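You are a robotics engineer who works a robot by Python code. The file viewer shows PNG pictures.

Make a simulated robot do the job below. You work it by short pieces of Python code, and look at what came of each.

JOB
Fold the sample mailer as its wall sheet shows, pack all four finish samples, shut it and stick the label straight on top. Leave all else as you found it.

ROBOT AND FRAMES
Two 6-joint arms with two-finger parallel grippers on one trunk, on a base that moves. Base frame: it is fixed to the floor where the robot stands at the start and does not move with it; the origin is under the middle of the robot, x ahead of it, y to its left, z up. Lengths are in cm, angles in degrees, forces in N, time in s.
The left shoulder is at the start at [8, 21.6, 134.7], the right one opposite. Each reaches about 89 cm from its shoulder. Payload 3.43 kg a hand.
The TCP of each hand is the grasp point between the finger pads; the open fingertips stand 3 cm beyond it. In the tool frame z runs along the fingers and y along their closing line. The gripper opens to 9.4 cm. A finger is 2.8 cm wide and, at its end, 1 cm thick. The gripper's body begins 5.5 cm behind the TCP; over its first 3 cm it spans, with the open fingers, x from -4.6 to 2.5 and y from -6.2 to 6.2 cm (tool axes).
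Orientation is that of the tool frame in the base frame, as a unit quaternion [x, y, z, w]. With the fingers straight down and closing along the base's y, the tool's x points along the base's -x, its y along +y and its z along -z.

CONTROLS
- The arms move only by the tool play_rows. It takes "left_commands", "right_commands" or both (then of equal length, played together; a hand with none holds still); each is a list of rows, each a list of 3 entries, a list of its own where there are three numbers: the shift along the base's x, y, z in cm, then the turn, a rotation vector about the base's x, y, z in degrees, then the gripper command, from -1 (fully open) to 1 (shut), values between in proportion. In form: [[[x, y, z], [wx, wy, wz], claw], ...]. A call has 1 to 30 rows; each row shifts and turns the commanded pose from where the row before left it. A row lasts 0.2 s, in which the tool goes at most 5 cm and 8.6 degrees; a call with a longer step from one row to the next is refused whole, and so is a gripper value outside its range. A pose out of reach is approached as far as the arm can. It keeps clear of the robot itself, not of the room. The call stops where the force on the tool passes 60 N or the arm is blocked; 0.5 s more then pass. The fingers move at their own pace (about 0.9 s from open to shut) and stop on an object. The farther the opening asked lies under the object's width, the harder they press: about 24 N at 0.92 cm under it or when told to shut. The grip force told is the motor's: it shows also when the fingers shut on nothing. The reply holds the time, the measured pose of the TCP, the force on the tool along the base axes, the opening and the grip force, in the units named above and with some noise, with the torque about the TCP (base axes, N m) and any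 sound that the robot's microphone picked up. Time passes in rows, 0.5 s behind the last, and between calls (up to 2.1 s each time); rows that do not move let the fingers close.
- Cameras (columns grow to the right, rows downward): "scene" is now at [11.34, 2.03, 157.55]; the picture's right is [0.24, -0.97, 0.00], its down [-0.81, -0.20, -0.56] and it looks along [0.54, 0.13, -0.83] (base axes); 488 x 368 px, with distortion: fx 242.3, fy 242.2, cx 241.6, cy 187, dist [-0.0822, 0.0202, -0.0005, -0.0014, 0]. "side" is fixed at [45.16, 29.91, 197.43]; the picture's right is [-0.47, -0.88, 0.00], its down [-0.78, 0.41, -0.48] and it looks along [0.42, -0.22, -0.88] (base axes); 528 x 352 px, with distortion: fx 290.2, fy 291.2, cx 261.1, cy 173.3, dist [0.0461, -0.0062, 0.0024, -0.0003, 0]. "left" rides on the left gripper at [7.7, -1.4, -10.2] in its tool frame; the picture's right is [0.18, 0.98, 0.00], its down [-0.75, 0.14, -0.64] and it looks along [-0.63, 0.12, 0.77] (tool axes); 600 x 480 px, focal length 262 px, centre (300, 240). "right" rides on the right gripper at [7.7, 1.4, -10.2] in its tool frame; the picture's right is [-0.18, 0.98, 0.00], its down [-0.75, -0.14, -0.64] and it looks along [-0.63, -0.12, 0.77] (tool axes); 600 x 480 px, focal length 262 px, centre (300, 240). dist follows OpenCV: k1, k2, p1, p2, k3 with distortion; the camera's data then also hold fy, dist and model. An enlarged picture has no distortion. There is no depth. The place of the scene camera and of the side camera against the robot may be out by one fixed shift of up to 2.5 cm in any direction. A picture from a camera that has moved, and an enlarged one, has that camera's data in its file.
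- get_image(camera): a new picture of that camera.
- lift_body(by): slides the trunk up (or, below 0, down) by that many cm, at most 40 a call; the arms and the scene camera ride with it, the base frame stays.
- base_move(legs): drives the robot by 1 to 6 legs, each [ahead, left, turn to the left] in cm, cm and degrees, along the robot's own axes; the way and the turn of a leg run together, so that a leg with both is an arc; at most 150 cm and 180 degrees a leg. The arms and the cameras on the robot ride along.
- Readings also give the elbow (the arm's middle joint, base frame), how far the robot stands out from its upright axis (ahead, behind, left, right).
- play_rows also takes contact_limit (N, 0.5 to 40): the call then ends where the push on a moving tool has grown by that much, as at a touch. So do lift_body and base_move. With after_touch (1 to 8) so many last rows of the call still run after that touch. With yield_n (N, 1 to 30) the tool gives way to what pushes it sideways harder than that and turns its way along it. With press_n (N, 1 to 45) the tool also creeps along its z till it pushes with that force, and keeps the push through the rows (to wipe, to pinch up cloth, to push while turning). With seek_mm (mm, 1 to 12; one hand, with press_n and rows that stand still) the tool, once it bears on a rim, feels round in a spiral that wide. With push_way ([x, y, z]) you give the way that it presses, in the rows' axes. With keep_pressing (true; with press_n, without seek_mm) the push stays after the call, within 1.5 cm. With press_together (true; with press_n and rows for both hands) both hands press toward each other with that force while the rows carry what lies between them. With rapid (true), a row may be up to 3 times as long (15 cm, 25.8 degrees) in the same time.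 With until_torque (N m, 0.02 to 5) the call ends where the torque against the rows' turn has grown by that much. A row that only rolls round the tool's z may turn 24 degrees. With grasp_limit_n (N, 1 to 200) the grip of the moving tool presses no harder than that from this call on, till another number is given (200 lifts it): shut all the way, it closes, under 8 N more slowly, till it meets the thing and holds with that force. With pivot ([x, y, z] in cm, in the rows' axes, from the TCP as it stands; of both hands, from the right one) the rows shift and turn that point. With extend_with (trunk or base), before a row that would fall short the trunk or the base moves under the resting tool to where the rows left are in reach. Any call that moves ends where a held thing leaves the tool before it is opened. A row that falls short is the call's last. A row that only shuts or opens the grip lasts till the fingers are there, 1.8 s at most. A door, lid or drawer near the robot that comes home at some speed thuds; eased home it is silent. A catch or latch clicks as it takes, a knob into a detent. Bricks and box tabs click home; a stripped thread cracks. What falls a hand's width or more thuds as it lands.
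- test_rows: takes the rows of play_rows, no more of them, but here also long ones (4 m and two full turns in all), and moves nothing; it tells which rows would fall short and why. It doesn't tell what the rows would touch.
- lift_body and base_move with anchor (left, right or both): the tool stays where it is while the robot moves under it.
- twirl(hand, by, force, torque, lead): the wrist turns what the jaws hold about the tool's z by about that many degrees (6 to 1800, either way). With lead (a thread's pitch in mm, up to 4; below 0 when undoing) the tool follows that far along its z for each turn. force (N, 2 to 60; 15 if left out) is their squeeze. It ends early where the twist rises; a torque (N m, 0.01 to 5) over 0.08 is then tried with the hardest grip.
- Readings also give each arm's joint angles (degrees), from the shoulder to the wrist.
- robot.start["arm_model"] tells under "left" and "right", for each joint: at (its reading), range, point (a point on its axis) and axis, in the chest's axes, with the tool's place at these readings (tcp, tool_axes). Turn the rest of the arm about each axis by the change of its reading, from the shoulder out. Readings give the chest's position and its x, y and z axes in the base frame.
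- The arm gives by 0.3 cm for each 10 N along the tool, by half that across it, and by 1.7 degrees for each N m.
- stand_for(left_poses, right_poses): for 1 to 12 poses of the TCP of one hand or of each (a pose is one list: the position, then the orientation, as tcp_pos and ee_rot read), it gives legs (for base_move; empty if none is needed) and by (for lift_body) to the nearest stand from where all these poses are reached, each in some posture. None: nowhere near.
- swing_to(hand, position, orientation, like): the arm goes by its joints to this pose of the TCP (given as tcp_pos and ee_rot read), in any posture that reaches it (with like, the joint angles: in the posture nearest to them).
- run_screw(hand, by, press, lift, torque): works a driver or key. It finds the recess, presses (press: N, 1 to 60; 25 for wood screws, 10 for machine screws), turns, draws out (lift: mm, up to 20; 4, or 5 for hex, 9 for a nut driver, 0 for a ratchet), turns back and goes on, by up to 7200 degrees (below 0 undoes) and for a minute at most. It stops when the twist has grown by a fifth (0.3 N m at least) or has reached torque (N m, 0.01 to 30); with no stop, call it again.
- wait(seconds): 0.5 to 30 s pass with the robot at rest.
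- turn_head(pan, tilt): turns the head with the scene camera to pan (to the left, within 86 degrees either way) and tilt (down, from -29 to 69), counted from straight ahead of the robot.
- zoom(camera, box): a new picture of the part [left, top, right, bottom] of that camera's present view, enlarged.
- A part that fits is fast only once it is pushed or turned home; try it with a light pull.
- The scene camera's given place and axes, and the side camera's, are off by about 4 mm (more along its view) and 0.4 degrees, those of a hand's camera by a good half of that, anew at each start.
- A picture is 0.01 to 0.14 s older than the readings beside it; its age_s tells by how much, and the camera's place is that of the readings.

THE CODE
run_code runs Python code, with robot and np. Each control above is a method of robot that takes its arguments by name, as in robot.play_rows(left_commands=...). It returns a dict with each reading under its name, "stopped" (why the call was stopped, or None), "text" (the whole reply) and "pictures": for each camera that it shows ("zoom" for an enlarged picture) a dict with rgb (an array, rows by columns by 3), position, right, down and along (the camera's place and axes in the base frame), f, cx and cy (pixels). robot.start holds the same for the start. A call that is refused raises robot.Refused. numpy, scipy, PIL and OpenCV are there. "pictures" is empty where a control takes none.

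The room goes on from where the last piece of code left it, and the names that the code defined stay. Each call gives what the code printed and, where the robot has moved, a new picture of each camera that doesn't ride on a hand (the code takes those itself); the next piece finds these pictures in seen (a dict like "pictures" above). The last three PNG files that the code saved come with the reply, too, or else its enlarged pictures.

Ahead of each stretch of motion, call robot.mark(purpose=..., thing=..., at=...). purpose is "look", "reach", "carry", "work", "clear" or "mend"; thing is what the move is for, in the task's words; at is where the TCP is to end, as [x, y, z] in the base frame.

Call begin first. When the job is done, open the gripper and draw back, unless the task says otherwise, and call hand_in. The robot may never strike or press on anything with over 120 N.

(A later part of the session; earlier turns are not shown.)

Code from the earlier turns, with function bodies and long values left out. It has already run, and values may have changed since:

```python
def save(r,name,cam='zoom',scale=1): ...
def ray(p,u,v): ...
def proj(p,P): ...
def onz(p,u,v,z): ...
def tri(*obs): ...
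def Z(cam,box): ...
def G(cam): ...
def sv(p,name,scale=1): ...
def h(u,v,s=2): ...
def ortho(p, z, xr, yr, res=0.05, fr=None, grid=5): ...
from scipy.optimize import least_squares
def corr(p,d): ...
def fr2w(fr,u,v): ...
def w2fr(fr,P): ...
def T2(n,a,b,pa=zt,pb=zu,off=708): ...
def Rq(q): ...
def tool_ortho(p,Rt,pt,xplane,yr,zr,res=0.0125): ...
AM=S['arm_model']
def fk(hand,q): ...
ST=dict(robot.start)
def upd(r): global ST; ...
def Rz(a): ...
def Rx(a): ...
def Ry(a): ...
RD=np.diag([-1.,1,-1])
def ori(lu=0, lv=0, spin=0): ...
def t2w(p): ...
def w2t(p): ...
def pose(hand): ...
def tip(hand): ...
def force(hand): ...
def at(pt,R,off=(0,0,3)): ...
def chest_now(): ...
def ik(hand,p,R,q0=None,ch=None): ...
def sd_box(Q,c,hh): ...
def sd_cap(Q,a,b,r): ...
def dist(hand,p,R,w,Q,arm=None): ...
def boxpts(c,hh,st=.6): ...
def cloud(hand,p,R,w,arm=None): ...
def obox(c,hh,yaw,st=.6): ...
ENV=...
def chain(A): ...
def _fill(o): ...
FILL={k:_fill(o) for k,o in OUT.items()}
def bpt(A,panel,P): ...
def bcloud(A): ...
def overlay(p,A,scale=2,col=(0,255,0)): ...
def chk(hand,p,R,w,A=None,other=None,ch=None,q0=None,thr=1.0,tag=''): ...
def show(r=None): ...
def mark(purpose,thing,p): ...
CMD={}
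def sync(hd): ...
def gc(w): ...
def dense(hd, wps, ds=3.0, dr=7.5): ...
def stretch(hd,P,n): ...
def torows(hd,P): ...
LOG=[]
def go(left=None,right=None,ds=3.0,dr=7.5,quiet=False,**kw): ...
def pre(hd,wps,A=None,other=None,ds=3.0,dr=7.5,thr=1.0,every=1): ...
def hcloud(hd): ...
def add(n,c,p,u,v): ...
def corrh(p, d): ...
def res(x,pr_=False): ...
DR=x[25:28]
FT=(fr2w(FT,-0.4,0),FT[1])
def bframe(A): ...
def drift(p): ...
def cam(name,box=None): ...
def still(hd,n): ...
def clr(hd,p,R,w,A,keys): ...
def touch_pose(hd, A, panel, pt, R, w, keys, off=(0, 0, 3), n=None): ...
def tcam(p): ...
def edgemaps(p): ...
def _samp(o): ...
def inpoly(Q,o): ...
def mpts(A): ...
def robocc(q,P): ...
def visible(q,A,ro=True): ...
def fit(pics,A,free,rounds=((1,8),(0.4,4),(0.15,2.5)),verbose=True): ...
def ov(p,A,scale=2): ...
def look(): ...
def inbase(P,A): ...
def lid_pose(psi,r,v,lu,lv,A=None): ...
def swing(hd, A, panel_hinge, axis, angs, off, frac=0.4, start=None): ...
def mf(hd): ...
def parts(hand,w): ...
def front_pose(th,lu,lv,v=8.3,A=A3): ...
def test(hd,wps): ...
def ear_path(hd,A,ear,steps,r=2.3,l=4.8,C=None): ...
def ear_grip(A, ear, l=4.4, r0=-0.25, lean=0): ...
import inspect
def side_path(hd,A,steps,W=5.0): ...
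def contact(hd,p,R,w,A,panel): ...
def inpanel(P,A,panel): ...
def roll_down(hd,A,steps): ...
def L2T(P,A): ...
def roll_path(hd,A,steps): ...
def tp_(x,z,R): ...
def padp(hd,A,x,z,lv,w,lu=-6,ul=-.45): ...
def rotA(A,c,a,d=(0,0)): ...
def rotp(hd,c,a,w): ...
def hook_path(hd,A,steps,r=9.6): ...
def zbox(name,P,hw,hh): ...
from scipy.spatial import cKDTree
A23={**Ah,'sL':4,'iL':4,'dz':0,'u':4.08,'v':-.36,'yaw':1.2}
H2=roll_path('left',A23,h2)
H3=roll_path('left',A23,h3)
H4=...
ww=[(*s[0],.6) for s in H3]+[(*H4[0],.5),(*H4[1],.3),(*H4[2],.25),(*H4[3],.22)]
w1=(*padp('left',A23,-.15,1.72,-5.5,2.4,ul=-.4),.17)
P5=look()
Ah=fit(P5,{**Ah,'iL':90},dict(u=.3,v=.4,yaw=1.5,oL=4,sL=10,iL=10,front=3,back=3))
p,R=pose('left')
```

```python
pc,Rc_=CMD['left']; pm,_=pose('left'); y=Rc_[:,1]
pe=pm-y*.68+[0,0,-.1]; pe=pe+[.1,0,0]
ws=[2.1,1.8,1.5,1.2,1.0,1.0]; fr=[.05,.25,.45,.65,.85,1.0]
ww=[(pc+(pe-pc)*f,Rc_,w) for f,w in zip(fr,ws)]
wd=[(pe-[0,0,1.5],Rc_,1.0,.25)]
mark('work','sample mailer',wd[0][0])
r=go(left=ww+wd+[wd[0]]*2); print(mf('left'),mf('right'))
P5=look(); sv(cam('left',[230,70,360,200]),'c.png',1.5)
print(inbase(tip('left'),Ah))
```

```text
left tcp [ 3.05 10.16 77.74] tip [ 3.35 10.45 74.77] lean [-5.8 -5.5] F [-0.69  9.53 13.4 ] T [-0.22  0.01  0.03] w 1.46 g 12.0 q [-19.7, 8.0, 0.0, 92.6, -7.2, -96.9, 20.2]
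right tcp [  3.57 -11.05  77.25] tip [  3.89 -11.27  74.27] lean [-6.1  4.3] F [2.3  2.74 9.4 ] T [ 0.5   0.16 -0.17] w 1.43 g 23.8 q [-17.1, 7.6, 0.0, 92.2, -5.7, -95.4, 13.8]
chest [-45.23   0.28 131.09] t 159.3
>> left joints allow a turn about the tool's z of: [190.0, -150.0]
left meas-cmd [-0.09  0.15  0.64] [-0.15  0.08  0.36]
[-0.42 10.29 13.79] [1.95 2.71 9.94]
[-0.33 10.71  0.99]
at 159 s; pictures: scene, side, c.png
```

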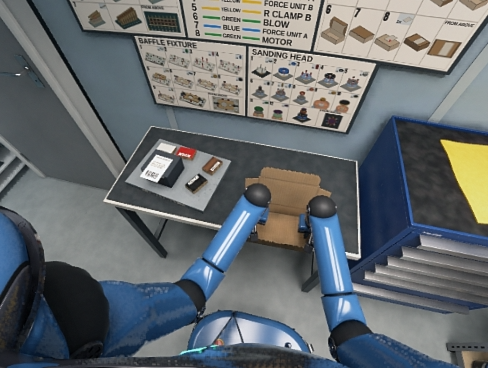

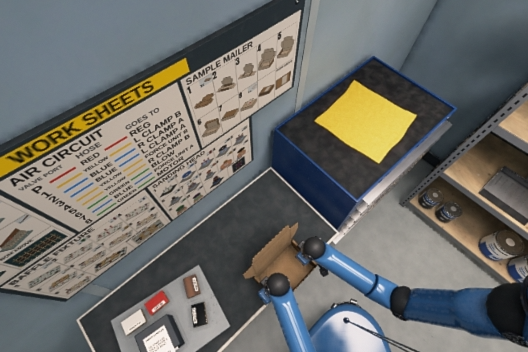

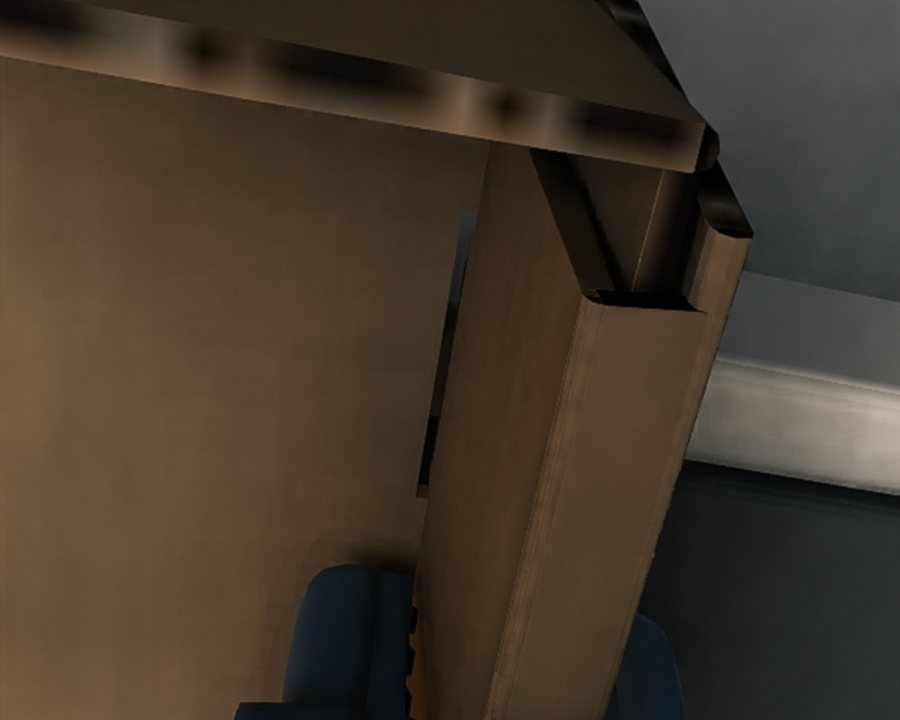

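```python
pc,Rc_=CMD['left']
w1=[(pc+y*.25+[0,0,-.05],Rc_,.65),(pc+y*.5+[0,0,-.1],Rc_,.65),(pc+y*.55+[0,0,-.75],Rc_,.65,.2)]
mark('work','sample mailer',w1[-1][0])
r=go(left=w1+[w1[-1]]*2); print(mf('left'),mf('right'))
P5=look(); sv(cam('left',[230,70,360,200]),'c.png',1.5)
print(inbase(tip('left'),Ah))
```

```text
left tcp [ 3.05 10.02 77.73] tip [ 3.37 10.28 74.76] lean [-6.1 -5. ] F [-6.34 -1.97 25.8 ] T [-0.5   0.06  0.11] w 1.44 g 24.3 q [-19.3, 7.8, 0.0, 92.5, -6.7, -96.2, 19.7]
right tcp [  3.56 -11.07  77.25] tip [  3.87 -11.28  74.27] lean [-6.1  4.2] F [4.61 5.06 8.4 ] T [ 0.45  0.2  -0.23] w 1.43 g 24.0 q [-17.2, 7.8, 0.0, 91.9, -5.7, -95.3, 13.9]
chest [-45.46   0.2  131.18] t 161.0
>> left joints allow a turn about the tool's z of: [190.0, -150.0]
>> heard: click, click
left meas-cmd [-0.07 -0.55  1.32] [-0.63 -0.2   0.1 ]
[-6.15 -1.58 25.72] [5.27 4.59 7.36]
[-0.31 10.54  0.98]
at 161 s; pictures: scene, side, c.png
```

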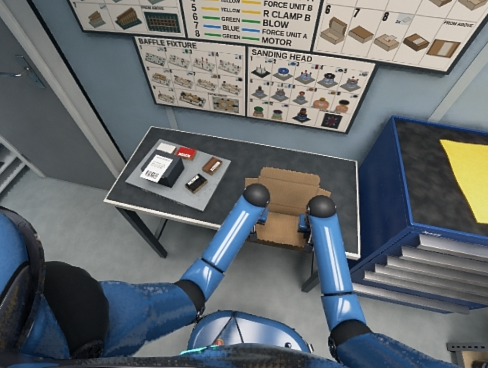

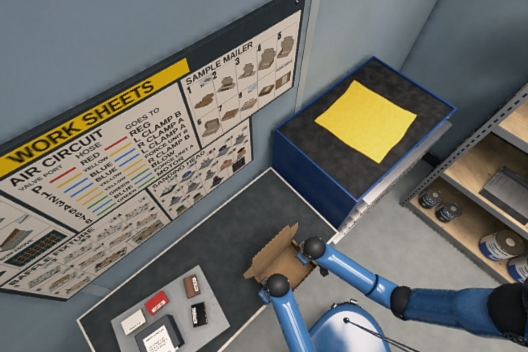

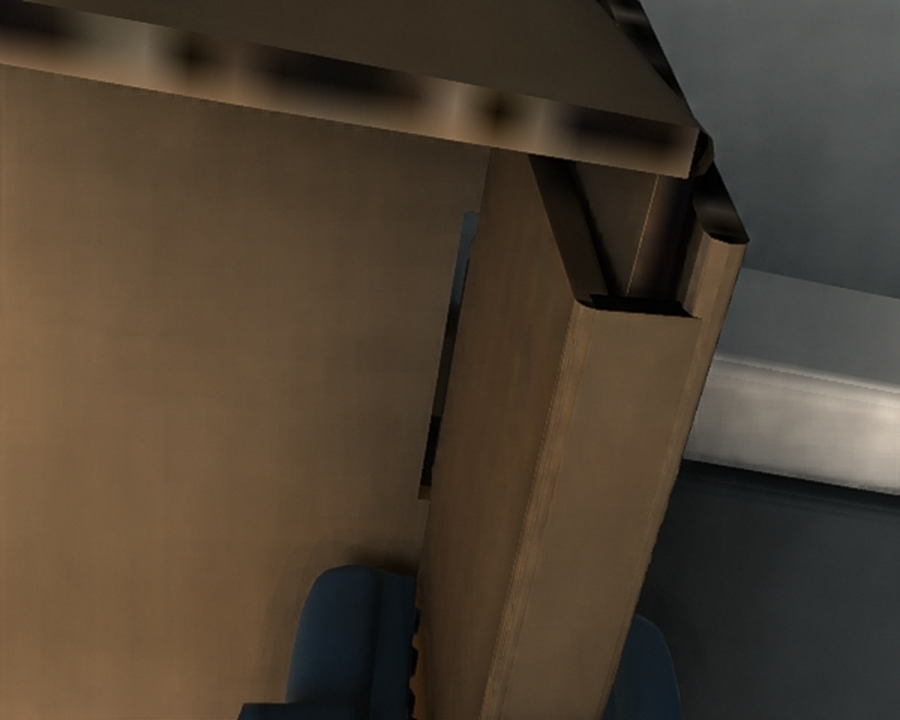

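```python
sv(cam('side',[200,5,315,150]),'a.png',2)
zs=cam('side',[110,262,240,352]); sv(zs,'b.png',2)
zc=cam('scene',[130,130,240,215]); sv(zc,'c.png',2)
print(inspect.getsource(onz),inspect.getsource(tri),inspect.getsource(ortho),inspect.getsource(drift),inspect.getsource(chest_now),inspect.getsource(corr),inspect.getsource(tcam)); print(DR,FT)
print({k:(v.min(0).round(1),v.max(0).round(1)) for k,v in ENV.items()})
```

```text
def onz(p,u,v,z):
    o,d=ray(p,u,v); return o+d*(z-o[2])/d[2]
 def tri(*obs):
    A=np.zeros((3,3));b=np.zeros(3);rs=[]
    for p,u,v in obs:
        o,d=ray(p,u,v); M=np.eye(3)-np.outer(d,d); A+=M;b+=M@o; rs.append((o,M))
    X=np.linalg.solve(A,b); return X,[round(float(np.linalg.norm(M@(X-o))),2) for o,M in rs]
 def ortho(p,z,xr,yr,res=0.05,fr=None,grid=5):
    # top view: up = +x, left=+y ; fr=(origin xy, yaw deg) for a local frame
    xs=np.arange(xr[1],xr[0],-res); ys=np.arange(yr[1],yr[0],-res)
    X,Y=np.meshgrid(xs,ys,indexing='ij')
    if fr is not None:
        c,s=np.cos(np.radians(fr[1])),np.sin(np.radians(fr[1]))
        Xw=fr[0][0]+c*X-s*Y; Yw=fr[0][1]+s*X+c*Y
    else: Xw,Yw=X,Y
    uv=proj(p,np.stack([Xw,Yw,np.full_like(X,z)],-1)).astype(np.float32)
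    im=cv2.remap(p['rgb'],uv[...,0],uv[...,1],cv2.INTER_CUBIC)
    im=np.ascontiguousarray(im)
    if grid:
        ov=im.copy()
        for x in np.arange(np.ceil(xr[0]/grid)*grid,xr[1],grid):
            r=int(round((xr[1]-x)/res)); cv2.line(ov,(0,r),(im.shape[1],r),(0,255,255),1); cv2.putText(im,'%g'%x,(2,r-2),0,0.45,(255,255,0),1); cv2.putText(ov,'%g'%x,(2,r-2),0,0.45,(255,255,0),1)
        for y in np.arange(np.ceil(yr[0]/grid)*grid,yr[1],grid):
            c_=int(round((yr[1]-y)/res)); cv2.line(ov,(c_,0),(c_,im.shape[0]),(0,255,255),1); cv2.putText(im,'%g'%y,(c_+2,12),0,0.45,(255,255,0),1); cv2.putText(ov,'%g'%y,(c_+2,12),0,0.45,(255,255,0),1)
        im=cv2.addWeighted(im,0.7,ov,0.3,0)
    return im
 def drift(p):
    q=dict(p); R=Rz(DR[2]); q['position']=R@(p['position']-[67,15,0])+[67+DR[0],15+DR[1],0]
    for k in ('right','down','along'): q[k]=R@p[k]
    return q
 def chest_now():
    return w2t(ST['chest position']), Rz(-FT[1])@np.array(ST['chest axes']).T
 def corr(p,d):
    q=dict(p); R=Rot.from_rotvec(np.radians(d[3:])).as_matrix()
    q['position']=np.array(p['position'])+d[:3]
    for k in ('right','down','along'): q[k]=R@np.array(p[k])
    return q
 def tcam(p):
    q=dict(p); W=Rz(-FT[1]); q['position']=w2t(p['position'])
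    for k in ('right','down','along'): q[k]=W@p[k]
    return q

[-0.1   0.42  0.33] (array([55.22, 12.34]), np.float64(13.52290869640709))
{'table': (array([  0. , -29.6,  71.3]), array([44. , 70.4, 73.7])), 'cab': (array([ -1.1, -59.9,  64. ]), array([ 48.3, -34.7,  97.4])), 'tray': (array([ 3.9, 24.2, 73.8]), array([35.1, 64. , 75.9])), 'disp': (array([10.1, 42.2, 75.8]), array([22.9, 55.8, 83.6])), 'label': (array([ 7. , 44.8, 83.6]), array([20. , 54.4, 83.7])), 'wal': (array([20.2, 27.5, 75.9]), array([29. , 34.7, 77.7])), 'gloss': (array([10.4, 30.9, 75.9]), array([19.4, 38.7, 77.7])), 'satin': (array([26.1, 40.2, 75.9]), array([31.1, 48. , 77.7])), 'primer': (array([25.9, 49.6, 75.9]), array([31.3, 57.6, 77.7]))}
at 161 s; pictures: a.png, b.png, c.png
```

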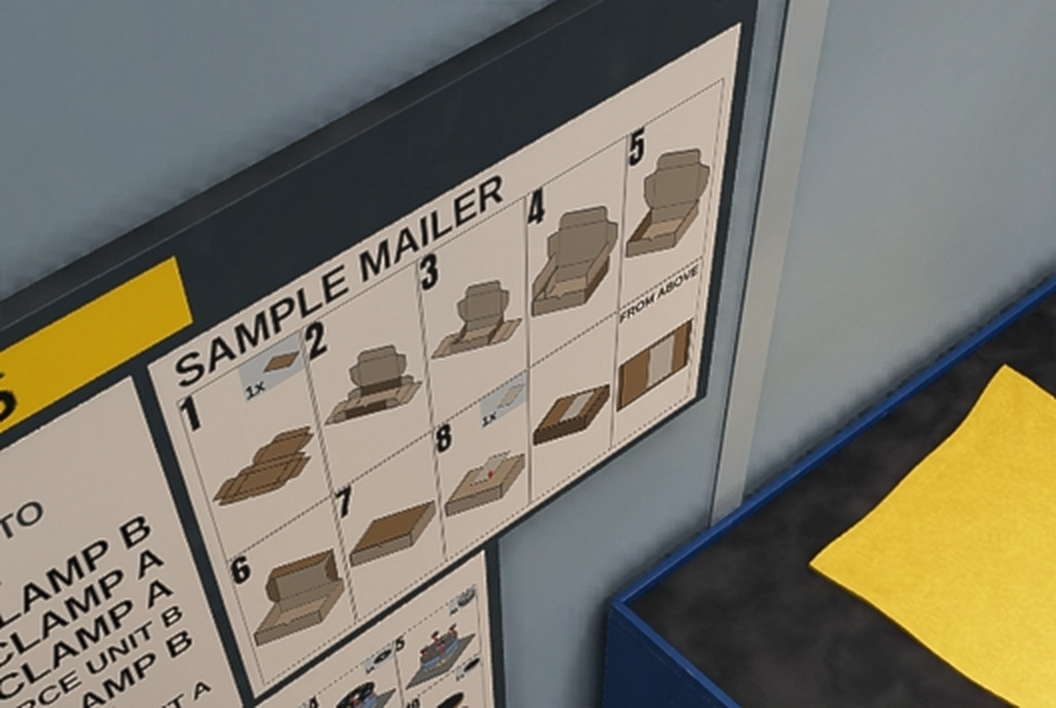

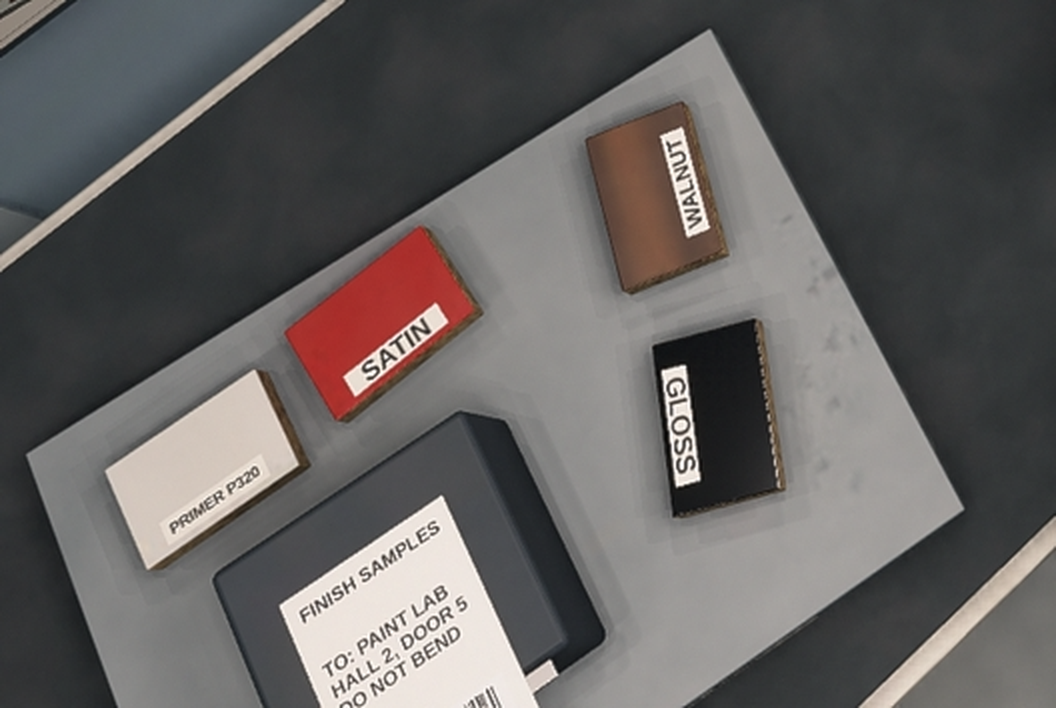

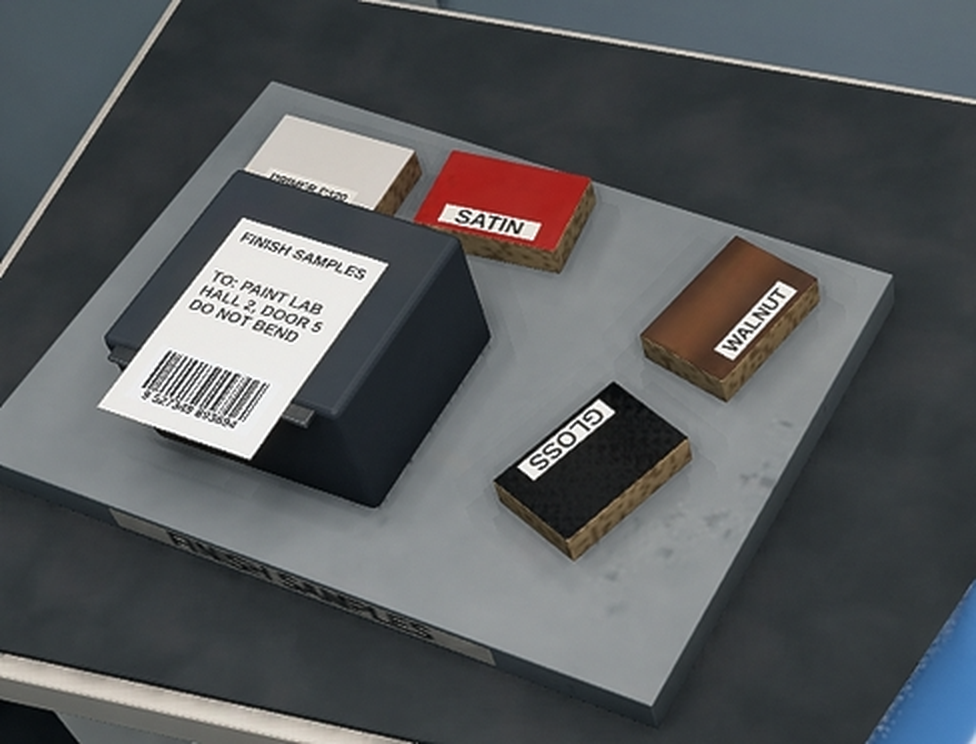

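```python
qs,qc=tcam(zs),tcam(zc); h2_=lambda a:((a[0]+.5)/2-.5,(a[1]+.5)/2-.5)
obs=dict(wal=([(585,140),(682,101),(721,251),(623,290)],[(737,236),(818,279),(724,378),(641,334)]),
 gloss=([(652,346),(756,319),(776,486),(673,513)],[(612,381),(690,440),(572,541),(494,480)]),
 satin=([(285,332),(422,227),(474,309),(335,419)],[(452,150),(592,179),(556,251),(414,221)]),
 primer=([(105,469),(257,369),(299,465),(146,569)],[(286,115),(413,150)]),
 label=([(279,604),(442,494)],[(242,217),(388,263),(252,459),(97,408)]))
for k,(a,b) in obs.items():
    print(k,[(X.round(2).tolist(),e[0]) for X,e in [tri((qs,*h2_(x)),(qc,*h2_(y))) for x,y in zip(a,b)]])
SM={}
for k in ('wal','gloss','satin','primer'):
    C=np.array([onz(qs,*h2_(x),77.7) for x in obs[k][0]]); C2=np.array([onz(qc,*h2_(x),77.7) for x in obs[k][1]])
    e1=(C[1]-C[0]+C[2]-C[3])/2; e2=(C[3]-C[0]+C[2]-C[1])/2; L,S=(e1,e2) if np.linalg.norm(e1)>np.linalg.norm(e2) else (e2,e1)
    SM[k]=(C.mean(0),(np.degrees(np.arctan2(L[1],L[0]))+90)%180-90); print(k,C.mean(0),np.linalg.norm(L).round(2),np.linalg.norm(S).round(2),SM[k][1].round(1),'scene diff',(C2-C[:len(C2)]).mean(0))
print([onz(qc,*h2_(x),83.7).round(2) for x in obs['label'][1]])
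p=chest_now(); print(ik('left',*pose('left'))[3])
```

```text
wal [([28.71, 31.8, 77.83], 0.16), ([27.07, 27.2, 77.74], 0.13), ([20.11, 29.76, 77.96], 0.16), ([21.78, 34.33, 77.9], 0.11)]
gloss [([18.83, 34.73, 77.89], 0.09), ([16.63, 30.32, 77.57], 0.14), ([10.32, 33.84, 77.28], 0.17), ([12.43, 38.09, 77.72], 0.05)]
satin [([30.81, 47.37, 77.96], 0.11), ([30.56, 39.94, 77.92], 0.19), ([25.83, 40.11, 77.75], 0.16), ([26.1, 47.59, 77.7], 0.14)]
primer [([31.28, 56.64, 77.8], 0.13), ([30.22, 49.16, 78.14], 0.1)]
label [([19.87, 51.91, 83.65], 0.09), ([18.84, 44.39, 83.64], 0.09)]
wal [24.39 30.91 77.7 ] 7.38 4.88 -20.3 scene diff [ 0.21 -0.2   0.  ]
gloss [14.48 34.34 77.7 ] 7.24 4.85 -28.0 scene diff [ 0.08 -0.22  0.  ]
satin [28.29 43.9  77.7 ] 7.43 4.79 87.8 scene diff [ 0.23 -0.21  0.  ]
primer [28.34 53.37 77.7 ] 7.48 4.9 83.0 scene diff [ 0.27 -0.1   0.  ]
[array([19.89, 51.8 , 83.7 ]), array([18.85, 44.28, 83.7 ]), array([ 7.49, 45.65, 83.7 ]), array([ 8.44, 53.2 , 83.7 ])]
[array([-37.51,  21.75, 141.41]), array([-37.48,  21.75, 131.22]), array([-36.03,  21.25, 120.46]), array([-29.2 ,  18.86,  95.87]), array([-19.13,  15.31,  94.08]), array([ 0.88,  8.24, 98.04]), array([ 1.62,  8.84, 91.1 ])]
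at 161 s; pictures: none, as the robot has not moved
```

```python
cp0,cR0=chest_now()
def pickpose(k,lean=0,flip=0):
    c,yaw=SM[k]
    if yaw>45 and flip: yaw-=180
    R=Rz(yaw)@ori(lean,0,0); return at([c[0],c[1],76.35],R),R
def hor(yaw,pitch,roll):  # level hand: pointing along yaw, nose down by pitch, closing vertically
    return Rz(yaw)@Ry(pitch)@Rx(roll)@Ry(-90)@RD
Rl=hor(-7,0,90); print(Rl.round(2), hor(-7,0,-90).round(2))
def tests(ub,vb):
    T={}
    T['wal']=pickpose('wal',-12); T['gloss']=pickpose('gloss',-12)
    T['satin']=pickpose('satin',-12); T['primer']=pickpose('primer',-12)
    T['satinF']=pickpose('satin',0,1); T['primerF']=pickpose('primer',0,1)
    R=ori(-12,0,0); T['plR']=(at([ub,vb-3.8,74.3],R),R); T['plL']=(at([ub,vb+3.8,74.3],R),R); T['plRhi']=(at([ub,vb-3.8,82],R),R)
    for ro in (90,-90):
        R=hor(-7,0,ro); T['lab%d'%ro]=(at([9.7,49.2,83.7],R),R); R=hor(0,10,ro); T['put%d'%ro]=(at([ub-4,vb,81],R),R)
    return T
for du,dv,dz in ((8,8,0),(8,14,0),(12,10,0),(12,16,0),(8,14,-6),(14,20,0)):
    ch=(cp0+[du,dv,dz],cR0); o=[]
    for k,(p,R) in tests(11,8).items():
        q,e,mg,_=ik('left',p,R,q0=[0,0,0,90,0,-80,0] if k[:3] not in('lab','put') else [0,-30,0,90,0,20,90 if '-' not in k else -90],ch=ch); o.append('%s:%.1f/%d/%d'%(k,e,mg,q[3]))
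    print(du,dv,dz,' '.join(o))
```

```text
[[ 0.12  0.    0.99]
 [ 0.99  0.   -0.12]
 [-0.    1.   -0.  ]] [[-0.12  0.    0.99]
 [-0.99  0.   -0.12]
 [-0.   -1.   -0.  ]]
8 8 0 wal:0.0/29/74 gloss:0.0/21/95 satin:0.0/34/39 primer:0.0/20/22 satinF:0.0/31/33 primerF:1.1/10/12 plR:0.0/27/84 plL:0.0/26/92 plRhi:0.0/13/96 lab90:0.0/-172/86 put90:0.0/-360/91 lab-90:0.0/7/86 put-90:0.0/-540/91
8 14 0 wal:0.0/29/74 gloss:0.0/22/96 satin:0.0/31/43 primer:0.0/35/37 satinF:0.0/31/41 primerF:0.0/21/23 plR:0.0/29/75 plL:0.0/26/86 plRhi:0.0/15/87 lab90:0.0/-349/91 put90:0.0/0/84 lab-90:0.0/-169/91 put-90:0.0/-180/84
12 10 0 wal:0.0/25/84 gloss:0.0/20/103 satin:0.0/25/59 primer:0.0/31/52 satinF:0.0/24/56 primerF:0.0/30/43 plR:0.0/25/88 plL:0.0/24/97 plRhi:0.0/12/100 lab90:0.0/-352/91 put90:0.0/-359/91 lab-90:0.0/-172/91 put-90:0.0/-539/91
12 16 0 wal:0.0/26/83 gloss:0.0/21/103 satin:0.0/23/61 primer:0.0/27/58 satinF:0.0/22/60 primerF:0.0/26/52 plR:0.0/27/79 plL:0.0/25/90 plRhi:0.0/14/91 lab90:0.0/-348/96 put90:0.0/-98/83 lab-90:0.0/-168/96 put-90:0.0/-98/83
8 14 -6 wal:0.0/19/83 gloss:0.0/11/105 satin:0.0/19/57 primer:0.0/24/53 satinF:0.0/18/55 primerF:0.0/23/45 plR:0.0/18/85 plL:0.0/16/95 plRhi:0.0/6/94 lab90:0.0/-362/105 put90:0.0/-12/97 lab-90:0.0/-182/105 put-90:0.0/-192/97
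14 20 0 wal:0.0/25/86 gloss:0.0/21/106 satin:0.0/20/67 primer:0.0/23/67 satinF:0.0/19/67 primerF:0.0/21/63 plR:0.0/27/74 plL:0.0/24/88 plRhi:0.0/14/86 lab90:0.0/-344/99 put90:0.0/1/77 lab-90:0.0/-164/99 put-90:0.0/-178/77
at 161 s; pictures: none, as the robot has not moved
```

```python
def ikall(hd,p,R,ch=None):
    out=[]
    for q0 in ([0,-30,0,90,a,b,c_] for a in (0,90,-90,160,-160) for b in (-50,40) for c_ in (0,120,-120)):
        q,e,_,arm=ik(hd,p,R,q0,ch); q=(q+180)%360-180; rg=np.array(AM[hd]['range']); mg=min(min(q[i]-rg[i,0],rg[i,1]-q[i]) for i in (0,1,3,4,5,6))
        if e<.05 and mg>0 and not any(np.abs(q-o[0]).max()<2 for o in out): out.append((q,mg,arm))
    return out
ch=(cp0+[11,9,0],cR0)
for ro in (90,-90):
    for nm,(p,R) in dict(pre=(at([4,50,83.7],hor(-7,0,ro)),hor(-7,0,ro)),lab=(at([9.7,49.2,83.7],hor(-7,0,ro)),hor(-7,0,ro)),mid=(at([8,30,88],hor(-4,5,ro)),hor(-4,5,ro)),put=(at([11,9,81.2],hor(0,10,ro)),hor(0,10,ro))).items():
        print(ro,nm,[(q[[0,1,3,4,5,6]].round().astype(int).tolist(),round(mg),arm[3].round().tolist()) for q,mg,arm in ikall('left',p,R,ch)])
```

```text
90 pre [([72, -16, 91, -87, 80, -15], 35, [-28.0, 25.0, 95.0]), ([72, -16, 91, 93, -80, 165], 7, [-28.0, 24.0, 95.0])]
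90 lab [([59, -14, 89, -84, 67, -16], 48, [-29.0, 26.0, 95.0]), ([59, -14, 89, 96, -67, 164], 8, [-29.0, 26.0, 95.0])]
90 mid [([5, -38, 116, -52, 11, -40], 28, [-46.0, 29.0, 100.0]), ([5, -38, 116, 129, -11, 140], 28, [-46.0, 29.0, 100.0])]
90 put [([-57, -13, 92, -85, -56, 7], 50, [-29.0, 34.0, 95.0])]
-90 pre [([72, -16, 91, 93, -80, -15], 35, [-28.0, 24.0, 95.0]), ([72, -16, 91, -87, 80, 165], 7, [-28.0, 25.0, 95.0])]
-90 lab [([59, -14, 89, 96, -67, -16], 48, [-29.0, 26.0, 95.0]), ([59, -14, 89, -84, 67, 164], 8, [-29.0, 26.0, 95.0])]
-90 mid [([5, -38, 116, 129, -11, -40], 28, [-46.0, 29.0, 100.0]), ([5, -38, 116, -52, 11, 141], 28, [-46.0, 29.0, 100.0])]
-90 put [([-57, -13, 92, 95, 56, 7], 50, [-29.0, 34.0, 95.0])]
at 161 s; pictures: none, as the robot has not moved
```

```python
pl,Rl=CMD['left']; pr,Rr=CMD['right']
tgt=pose('left')[0]+[11,9,0]
mark('carry','sample mailer',tgt)
r=go(left=[(pl+[0,-.4,1.1],Rl,.65,.6),(pl+[0,-.4,2.0],Rl,.65,.6)],right=[(pr+[.1,.05,.4],Rr,0,.3),(pr+[.1,.05,1.3],Rr,0,.6)])
if abs(force('left')).max()<8 and abs(force('right')).max()<8:
    r=upd(robot.base_move(legs=[[11,9,0]])); LOG.append(r['text']); show(r); sync('left'); sync('right')
```

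```text
left tcp [ 3.21 10.02 78.71] tip [ 3.51 10.28 75.74] lean [-5.9 -5. ] F [-1.08  1.08  0.3 ] T [-0.54 -0.05  0.  ] w 1.44 g 23.7 q [-19.6, 7.8, 0.0, 94.4, -6.8, -98.4, 19.5]
right tcp [  3.38 -11.15  78.18] tip [  3.68 -11.36  75.2 ] lean [-5.7  4. ] F [ 1.35 -1.25  0.  ] T [ 0.61  0.09 -0.31] w 1.43 g 24.2 q [-17.1, 7.4, 0.0, 94.2, -5.6, -97.4, 14.0]
chest [-45.02   0.14 131.29] t 163.0
>> left joints allow a turn about the tool's z of: [190.0, -150.0]
>> right joints allow a turn about the tool's z of: [150.0, -180.0]
left meas-cmd [ 0.08 -0.14  0.3 ] [-0.61  0.04 -0.02]
right meas-cmd [-0.08  0.02  0.05] [ 1.08  0.41 -0.54]
left tcp [13.48 18.82 78.69] tip [13.79 19.09 75.72] lean [-6.  -5.1] F [-1.18  1.93 -0.1 ] T [-0.52 -0.01  0.01] w 1.44 g 24.2 q [-19.5, 7.8, 0.0, 94.4, -6.8, -98.3, 19.5]
right tcp [13.77 -2.31 78.3 ] tip [14.07 -2.52 75.32] lean [-5.8  3.9] F [ 1.37 -3.72  0.3 ] T [ 0.6   0.02 -0.28] w 1.44 g 24.1 q [-17.2, 7.4, 0.0, 94.2, -5.7, -97.4, 14.0]
chest [-34.85   8.78 131.2 ] t 164.7
at 165 s; pictures: scene, side
```

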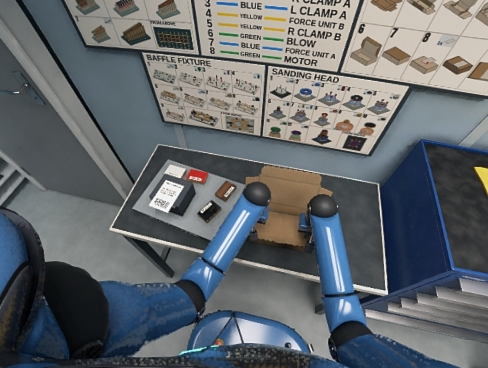

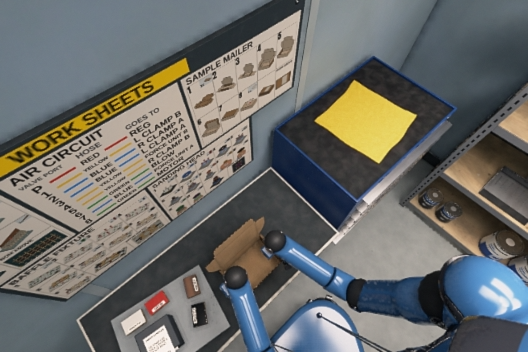

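```python
pl,Rl=CMD['left']; pr,Rr=CMD['right']
mark('carry','sample mailer',pl-[0,0,1])
r=go(left=[(pl-[0,0,.95],Rl,.65,.4)],right=[(pr-[0,0,1.45],Rr,0,.5)])
BS=[185,195,335,335]
zc2=cam('scene',[135,150,245,235]); sv(zc2,'c.png',2)
```

```text
left tcp [13.55 18.92 77.67] tip [13.86 19.14 74.69] lean [-6.  -4.2] F [0.56 2.75 0.4 ] T [-0.56 -0.04  0.  ] w 1.39 g 24.0 q [-19.1, 7.5, 0.0, 93.0, -6.0, -96.2, 19.5]
right tcp [13.78 -1.93 77.25] tip [14.08 -2.11 74.27] lean [-5.9  3.5] F [-3.02 -4.42 13.6 ] T [ 0.43  0.12 -0.14] w 1.42 g 24.1 q [-16.8, 7.1, 0.0, 92.8, -4.9, -95.3, 14.2]
chest [-34.74   9.21 131.27] t 165.5
>> left joints allow a turn about the tool's z of: [190.0, -150.0]
>> right joints allow a turn about the tool's z of: [150.0, -180.0]
left meas-cmd [ 0.06  0.1  -0.07] [-0.92 -0.   -0.18]
right meas-cmd [0.01 0.38 0.4 ] [ 0.47 -0.06 -0.32]
at 166 s; pictures: scene, side, c.png
```

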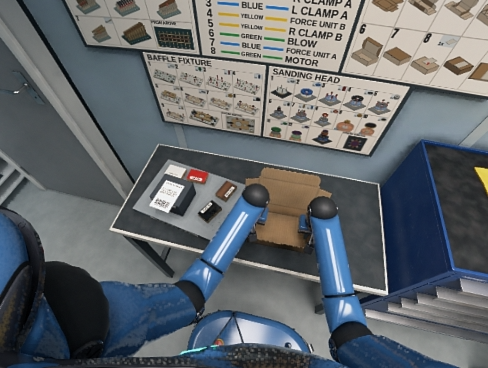

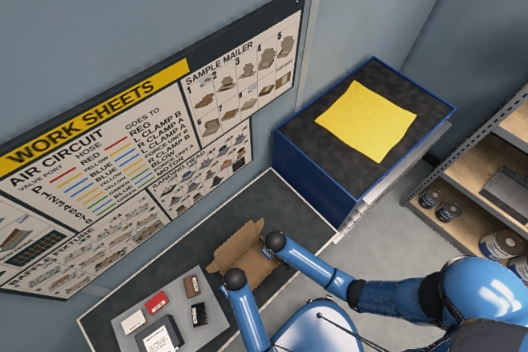

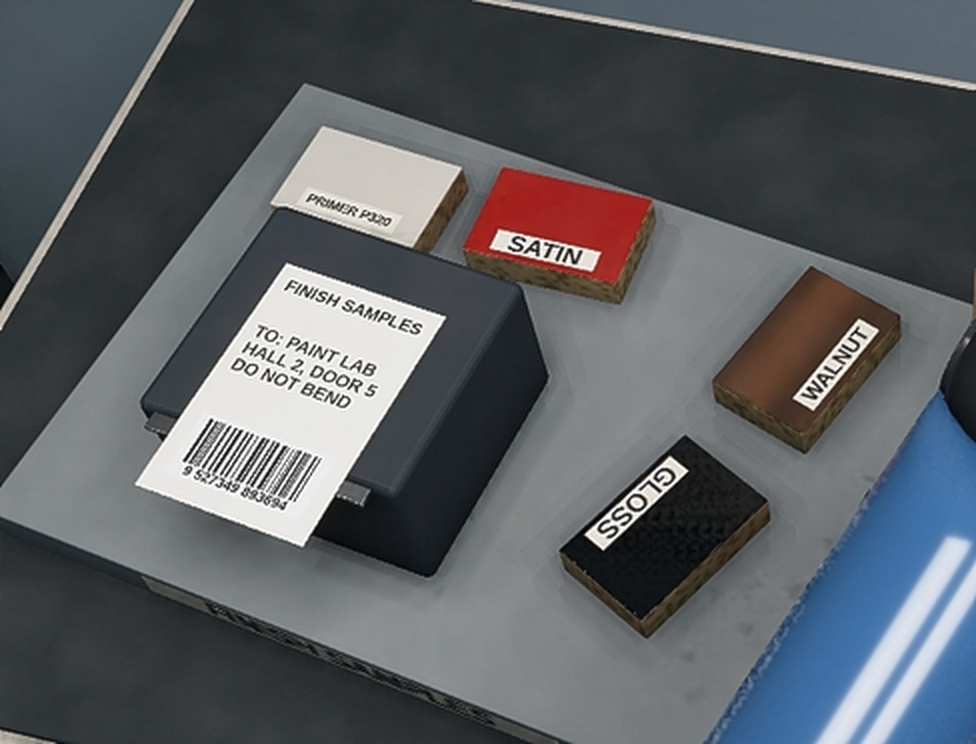

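```python
qc2=tcam(zc2)
o2=dict(wal=[(811,266),(900,312),(804,431),(713,382)],gloss=[(685,435),(769,501),(645,619),(560,552)],satin=[(503,167),(653,199),(619,283),(465,250)],primer=[(323,127),(462,167)],label=[(287,263),(447,315),(304,547),(135,483)])
X0=[];X1=[]
for k in o2:
    z=83.65 if k=='label' else 77.75
    for a,b in zip(obs[k][1],o2[k]): X0.append(onz(qc,*h2_(a),z)); X1.append(onz(qc2,*h2_(b),z))
X0=np.array(X0);X1=np.array(X1); d=X1-X0; print(d.round(2).tolist())
c0_=X0.mean(0); 
s=least_squares(lambda x:((X0-c0_)@Rz(x[2]).T+c0_+[x[0],x[1],0]-X1)[:,:2].ravel(),[0,0,0]); print(s.x,np.abs(s.fun).max(),c0_)
A24={**Ah,'u':14.35,'v':8.8,'yaw':1.3,'oL':90,'sL':88,'iL':92,'front':86,'back':85.5,'ebL':90,'efL':90,'efR':90,'ebR':90}
P5=look(); A1_=fit(P5[1:],A24,dict(u=.6,v=.6,yaw=2,back=3,lid=3,front=3,dfL=6,dfR=6)); A2_=fit(P5[:1],A1_,dict(u=.8,v=.8,yaw=2))
sv(ov(P5[0],A2_),'a.png'); sv(ov(P5[1],A1_),'b.png'); sv(ov(P5[2],A1_,1.5),'c.png')
```

```text
[[-0.07, 0.06, 0.0], [0.12, 0.12, 0.0], [-0.07, 0.03, 0.0], [-0.18, -0.03, 0.0], [-0.08, -0.05, 0.0], [0.03, 0.11, 0.0], [0.03, 0.13, 0.0], [-0.15, -0.02, 0.0], [-0.06, -0.05, 0.0], [-0.0, 0.05, 0.0], [-0.03, -0.04, 0.0], [-0.12, -0.07, 0.0], [-0.09, -0.03, 0.0], [-0.05, -0.09, 0.0], [-0.07, -0.05, 0.0], [0.02, -0.01, 0.0], [-0.05, 0.07, 0.0], [0.12, 0.08, 0.0]]
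[-0.04  0.01 -0.07] 0.17982670486434316 [21.5  40.82 79.06]
{'u': 14.35, 'v': 8.53, 'yaw': 1.06, 'back': 85.76, 'tilt': 0, 'lid': -2.59, 'dfL': -4.67, 'dz': 0, 'ebL': 90, 'front': 83.87, 'efL': 90, 'efR': 90, 'ebR': 90, 'oR': 89.5, 'sR': 88, 'iR': 92, 'oL': 90, 'sL': 88, 'iL': 92, 'dfR': -5.41} cost 0.40
{'u': 14.43, 'v': 8.77, 'yaw': 1.63, 'back': 85.76, 'tilt': 0, 'lid': -2.59, 'dfL': -4.67, 'dz': 0, 'ebL': 90, 'front': 83.87, 'efL': 90, 'efR': 90, 'ebR': 90, 'oR': 89.5, 'sR': 88, 'iR': 92, 'oL': 90, 'sL': 88, 'iL': 92, 'dfR': -5.41} cost 0.40
at 166 s; pictures: a.png, b.png, c.png
```

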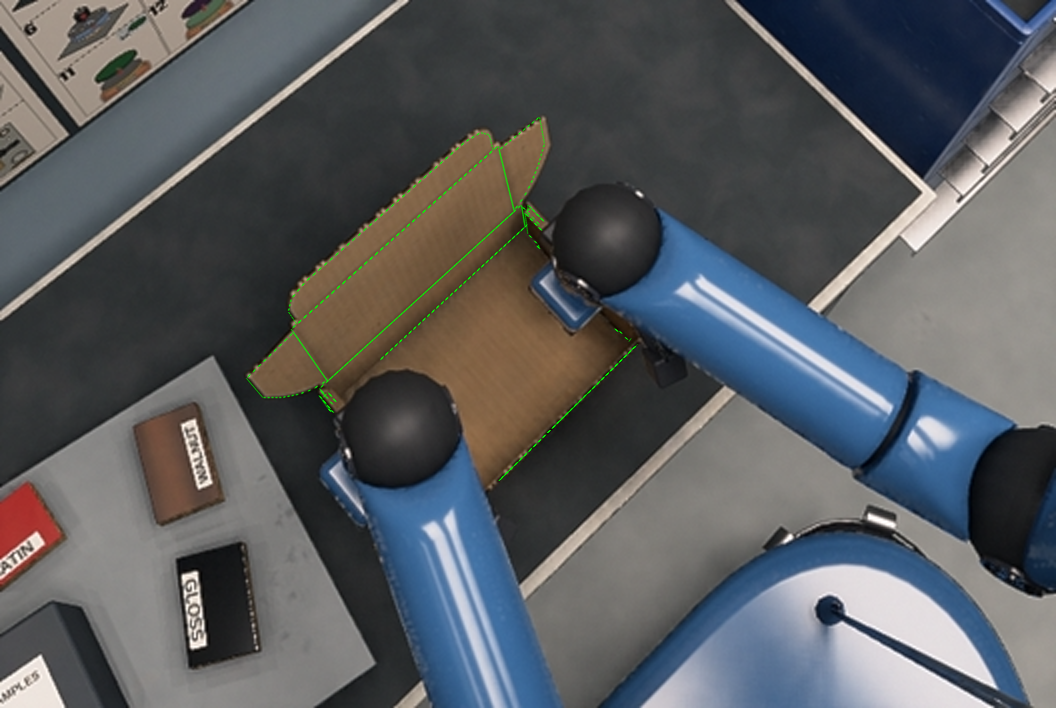

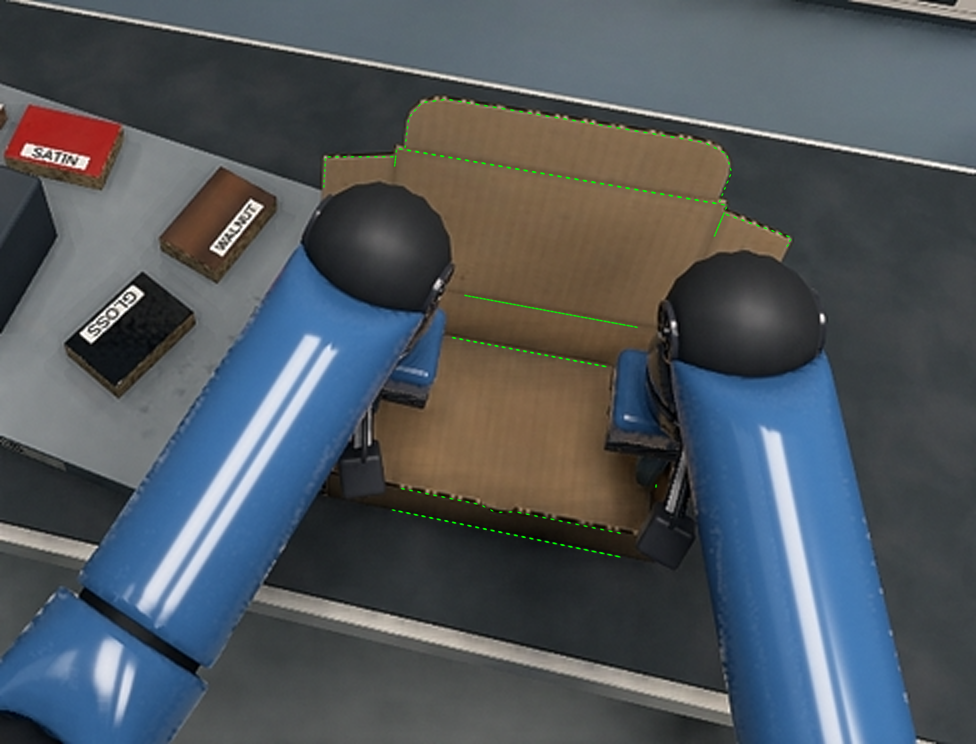

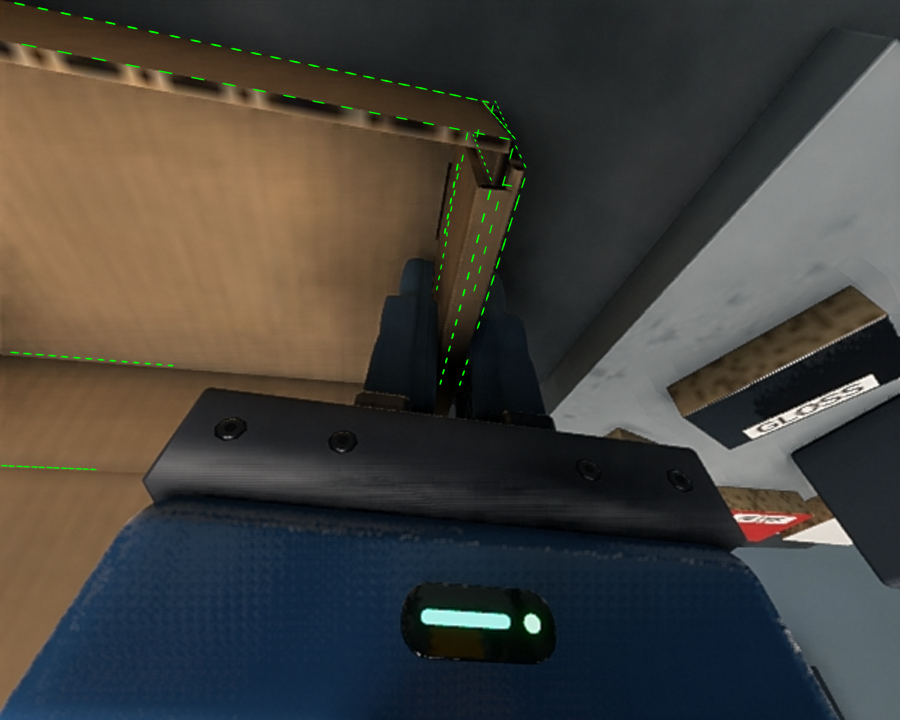

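```python
A25={**A1_,'u':14.38,'v':8.68,'yaw':1.3,'dfR':-2}
def densecloud(A,panel):
    F=FILL[panel]; T_=cKDTree(F[:,:2]); from scipy.spatial import Delaunay
    D=Delaunay(F[:,:2]); g=np.array([[a,b] for a in np.arange(F[:,0].min(),F[:,0].max()+.01,.12) for b in np.arange(F[:,1].min(),F[:,1].max()+.01,.12)]); g=g[D.find_simplex(g)>=0]
    return np.vstack([F,np.c_[g,np.zeros(len(g))]])
DF={k:densecloud(None,k) for k in ('dfL','dfR','tuck','lid')}
def place_on(hd,A,panel,pt,R,w=0,extra=0,d0=3.5):
    P=bpt(A,panel,[*pt,0]); nn=bpt(A,panel,[*pt,-1])-P; nn/=np.linalg.norm(nn); Q=bpt(A,panel,DF[panel]); d=d0
    for _ in range(200):
        c=min(dist(hd,at(P+nn*d,R),R,w,Q).values())-.09
        if c<.01 or d<-2: break
        d-=max(c*.8,.01)
    return at(P+nn*(d-extra),R),d
def flap_path(hd,A,steps):
    S='L' if hd=='left' else 'R'; sg=1 if hd=='left' else -1; out=[]
    for e,lid,lu,lv,sp,s,d,ex in steps:
        Ab={**A,'df'+S:e,'lid':lid}; R=Rz(A['yaw'])@ori(lu,lv*sg,sp*sg)
        p,dd=place_on(hd,Ab,'df'+S,(12.15+s,sg*(9.85+d)),R,0,ex); out.append(((p,R,0),Ab,dd))
    return out
fs=[(-20,-2,4,42,0,5.2,3.4,0),(-3,-2,3,42,0,5.2,3.3,0),(15,0,0,42,0,5.2,3.3,0),(35,1,-4,41,0,5.2,3.3,0),(55,0,-9,39,0,5.3,3.3,0),(75,-1,-14,36,0,5.4,3.3,0),(95,-2,-19,33,0,5.5,3.3,0),(115,-2,-24,29,0,5.5,3.3,0),(135,-3,-28,25,0,5.5,3.3,0),(155,-3,-31,22,0,5.5,3.2,0),(176,-4,-33,20,0,5.5,3.1,0.1)]
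FP=flap_path('left',A25,fs); orr=hcloud('right')
for (w_,Ab,dd),s in zip(FP,fs):
    c_=contact('left',*w_,Ab,'dfL'); chk('left',*w_,Ab if s[0]>-10 else A25,orr,tag='%d d%.1f tip%s %s %s'%(s[0],dd,inbase(w_[0]+3*w_[1][:,2],A25).round(1),c_[1],(c_[2]-[12.15,9.85]).round(1)),thr=1.2)
```

```text
-20 d2.1 tip[10.8 12.3 10.2] finb [9.  4.4] left q [   7   29   67   42 -102    2] err0.0 mg13 dfL:finb1.1
-3 d1.7 tip[ 9.6 13.1 10.3] finb [8.5 4.4] left q [   8   27   71   43 -103    2] err0.0 mg12 dfL:tipa0.2,fina0.7,tipb0.1,finb0.1
15 d1.7 tip[ 8.3 13.5 10.5] tipb [5.8 3.2] left q [   8   22   78   43 -103    2] err0.0 mg12 dfL:tipa0.3,tipb0.1,finb0.3
35 d1.7 tip[ 6.9 13.5 10.6] tipb [5.8 3.6] left q [   9   18   86   42 -101    2] err0.0 mg14 dfL:tipa0.5,tipb0.1,finb0.8
55 d1.5 tip[ 5.7 13.  10.8] tipb [5.4 4. ] left q [  7  13  94  40 -99   3] err0.0 mg16 dfL:tipa0.8,tipb0.2,finb1.2
75 d1.2 tip[ 4.8 11.9 11. ] tipb [5.6 4.3] left q [  5   8 101  37 -95   4] err0.0 mg20 dfL:tipa0.9,tipb0.1
95 d0.8 tip[ 4.4 10.4 11.2] tipb [5.6 4.3] left q [  1   5 106  32 -90   6] err0.0 mg25 dfL:tipa0.8,tipb0.1,finb1.2
115 d1.1 tip[ 4.3  9.5 11.2] tipb [6.6 2.8] left q [ -3   2 110  26 -84   8] err0.0 mg31 dfL:tipa0.7,tipb0.2
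135 d1.3 tip[ 4.6  8.4 11.2] tipb [6.6 3.2] left q [ -7   1 111  20 -80  11] err0.0 mg35 dfL:tipa0.6,tipb0.1
155 d1.3 tip[ 5.4  7.5 11.2] tipb [6.6 3.2] left q [-11   0 111  15 -76  13] err0.0 mg36 dfL:tipa0.4,tipb0.1
176 d1.2 tip[ 6.6  6.8 11. ] tipa [6.2 2. ] left q [-13   2 109  11 -74  14] err0.0 mg38 lid:tipa0.2,tipb0.3 | dfL:tipa0.0,tipb0.1
at 166 s; pictures: none, as the robot has not moved
```

```python
def B(P,R,A=None,off=(0,0,3)):
    A=A25 if A is None else A; return at(L2T(P,A),R,off)
def O(lu,lv,sp=0,A=None): return Rz((A25 if A is None else A)['yaw'])@ori(lu,lv,sp)
sync('left'); pl,Rl=CMD['left']
wa=[(pl,Rl,3.2),(pl+[0,0,.2],Rl,3.2),(pl+[-.3,0,3],Rl,3.2),(B([-.6,12,7.5],O(-6,5)),O(-6,5),2.5),(B([3.5,16.3,10],O(-2,26)),O(-2,26),0),(B([8.5,16.3,10.5],O(2,38)),O(2,38),0),(B([11,14.6,10.3],O(4,42)),O(4,42),0),(B([10.6,13.2,10.3],O(4,42)),O(4,42),0)]
pre('left',wa,A25,orr,thr=1.2)
```

```text
0 left q [-19   8  93  -6 -96  19] err0.0 mg19 table:tipa1.0,tipb0.7 | base:tipb0.6 | oL:tipa1.0,fina0.9 | sL:fina0.9
1 left q [-19   8  93  -6 -96  19] err0.0 mg19 table:tipb0.9 | base:tipb0.8 | oL:tipa1.0,fina0.9 | sL:fina0.9
2 left q [ -19    8   98   -6 -102   19] err0.0 mg13 oL:tipa1.1 | sL:tipa1.1
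3 left q [ -16    7  102   -1 -103   17] err0.0 mg12 efL:tipb1.2 | oL:tipb1.2 | sL:tipb0.5 | iL:tipb0.5
4 left q [ -12    7  106    4 -106   15] err0.0 mg9 
5 left q [  -6    8  104   12 -106   11] err0.0 mg9 
6 left q [   0   11  101   20 -107    8] err0.0 mg8 
7 left q [   6   14   97   28 -109    5] err0.0 mg6 
8 left q [   8   19   87   33 -108    3] err0.0 mg7 
9 left q [  10   25   77   39 -106    1] err0.0 mg9 
10 left q [  10   27   71   41 -105    0] err0.0 mg10 dfL:tipb0.6
11 left q [   9   30   65   42 -103    0] err0.0 mg12 
12 left q [   8   29   67   42 -103    1] err0.0 mg12 dfL:tipa1.0,tipb0.9,finb0.9
at 166 s; pictures: none, as the robot has not moved
```

```python
wa=[(pl,Rl,3.2),(pl+[0,0,.2],Rl,3.2),(pl+[-.3,.2,5.6],Rl,3.2),(B([1.5,14,9],O(-4,14)),O(-4,14),1.5),(B([4.5,16.4,10],O(-2,28)),O(-2,28),0),(B([8.8,16.7,10.5],O(2,38)),O(2,38),0),(B([11.1,14.8,10.3],O(4,42)),O(4,42),0),(B([10.6,13.3,10.3],O(4,42)),O(4,42),0)]
mark('reach','sample mailer',wa[-1][0]); go(left=wa,dr=8.4,quiet=True); print(force('left'),force('right'))
P5=look(); Ah=fit(P5,A25,dict(u=.3,v=.3,yaw=1.5,lid=3,dfL=6)); 
assert abs(Ah['u']-A25['u'])<.4 and abs(Ah['v']-A25['v'])<.4 and abs(Ah['yaw']-A25['yaw'])<1.2
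mark('work','sample mailer',FP[-1][0][0])
ww=[(*f[0],1.0) for f in FP[1:]]
r=go(left=ww+[ww[-1]]*2); print(mf('left'),mf('right'))
P5=look(); Ah=fit(P5,{**Ah,'dfL':170,'lid':-4},dict(u=.4,v=.3,yaw=2,back=3,lid=5,dfL=14))
sv(ov(P5[0],Ah),'a.png'); sv(ov(P5[1],Ah),'b.png'); sv(ov(P5[2],Ah,1.5),'c.png')
```

```text
[ 0.22 -0.36  0.1 ] [-2.51 -3.61 14.  ]
{'u': 14.37, 'v': 8.67, 'yaw': 1.14, 'back': 85.76, 'tilt': 0, 'lid': -2.55, 'dfL': -1.59, 'dz': 0, 'ebL': 90, 'front': 83.87, 'efL': 90, 'efR': 90, 'ebR': 90, 'oR': 89.5, 'sR': 88, 'iR': 92, 'oL': 90, 'sL': 88, 'iL': 92, 'dfR': -2} cost 0.41
left tcp [19.26 16.32 86.98] tip [20.88 15.44 84.62] lean [-34.5  20.5] F [-3.2   2.11 -0.6 ] T [0.01 0.02 0.04] w 0.01 g 18.8 q [-13.2, 1.6, 0.0, 109.4, 9.8, -74.3, 15.2]
right tcp [13.85 -1.94 77.33] tip [14.16 -2.1  74.35] lean [-5.9  3.1] F [-1.65 -2.17 12.  ] T [0.47 0.28 0.08] w 1.41 g 23.9 q [-16.8, 7.1, 0.0, 92.8, -4.7, -95.2, 13.9]
chest [-34.7    9.09 131.18] t 173.9
>> left joints allow a turn about the tool's z of: [180.0, -150.0]
left meas-cmd [ 0.09 -0.21 -0.06] [0.9  0.1  0.39]
[-1.93  1.77 -0.13] [-2.08 -2.42 11.95]
{'u': 14.32, 'v': 8.57, 'yaw': 1.81, 'back': 83.36, 'tilt': 0, 'lid': -6.67, 'dfL': 171.46, 'dz': 0, 'ebL': 90, 'front': 83.87, 'efL': 90, 'efR': 90, 'ebR': 90, 'oR': 89.5, 'sR': 88, 'iR': 92, 'oL': 90, 'sL': 88, 'iL': 92, 'dfR': -2} cost 0.43
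at 174 s; pictures: scene, side, a.png, b.png, c.png
```

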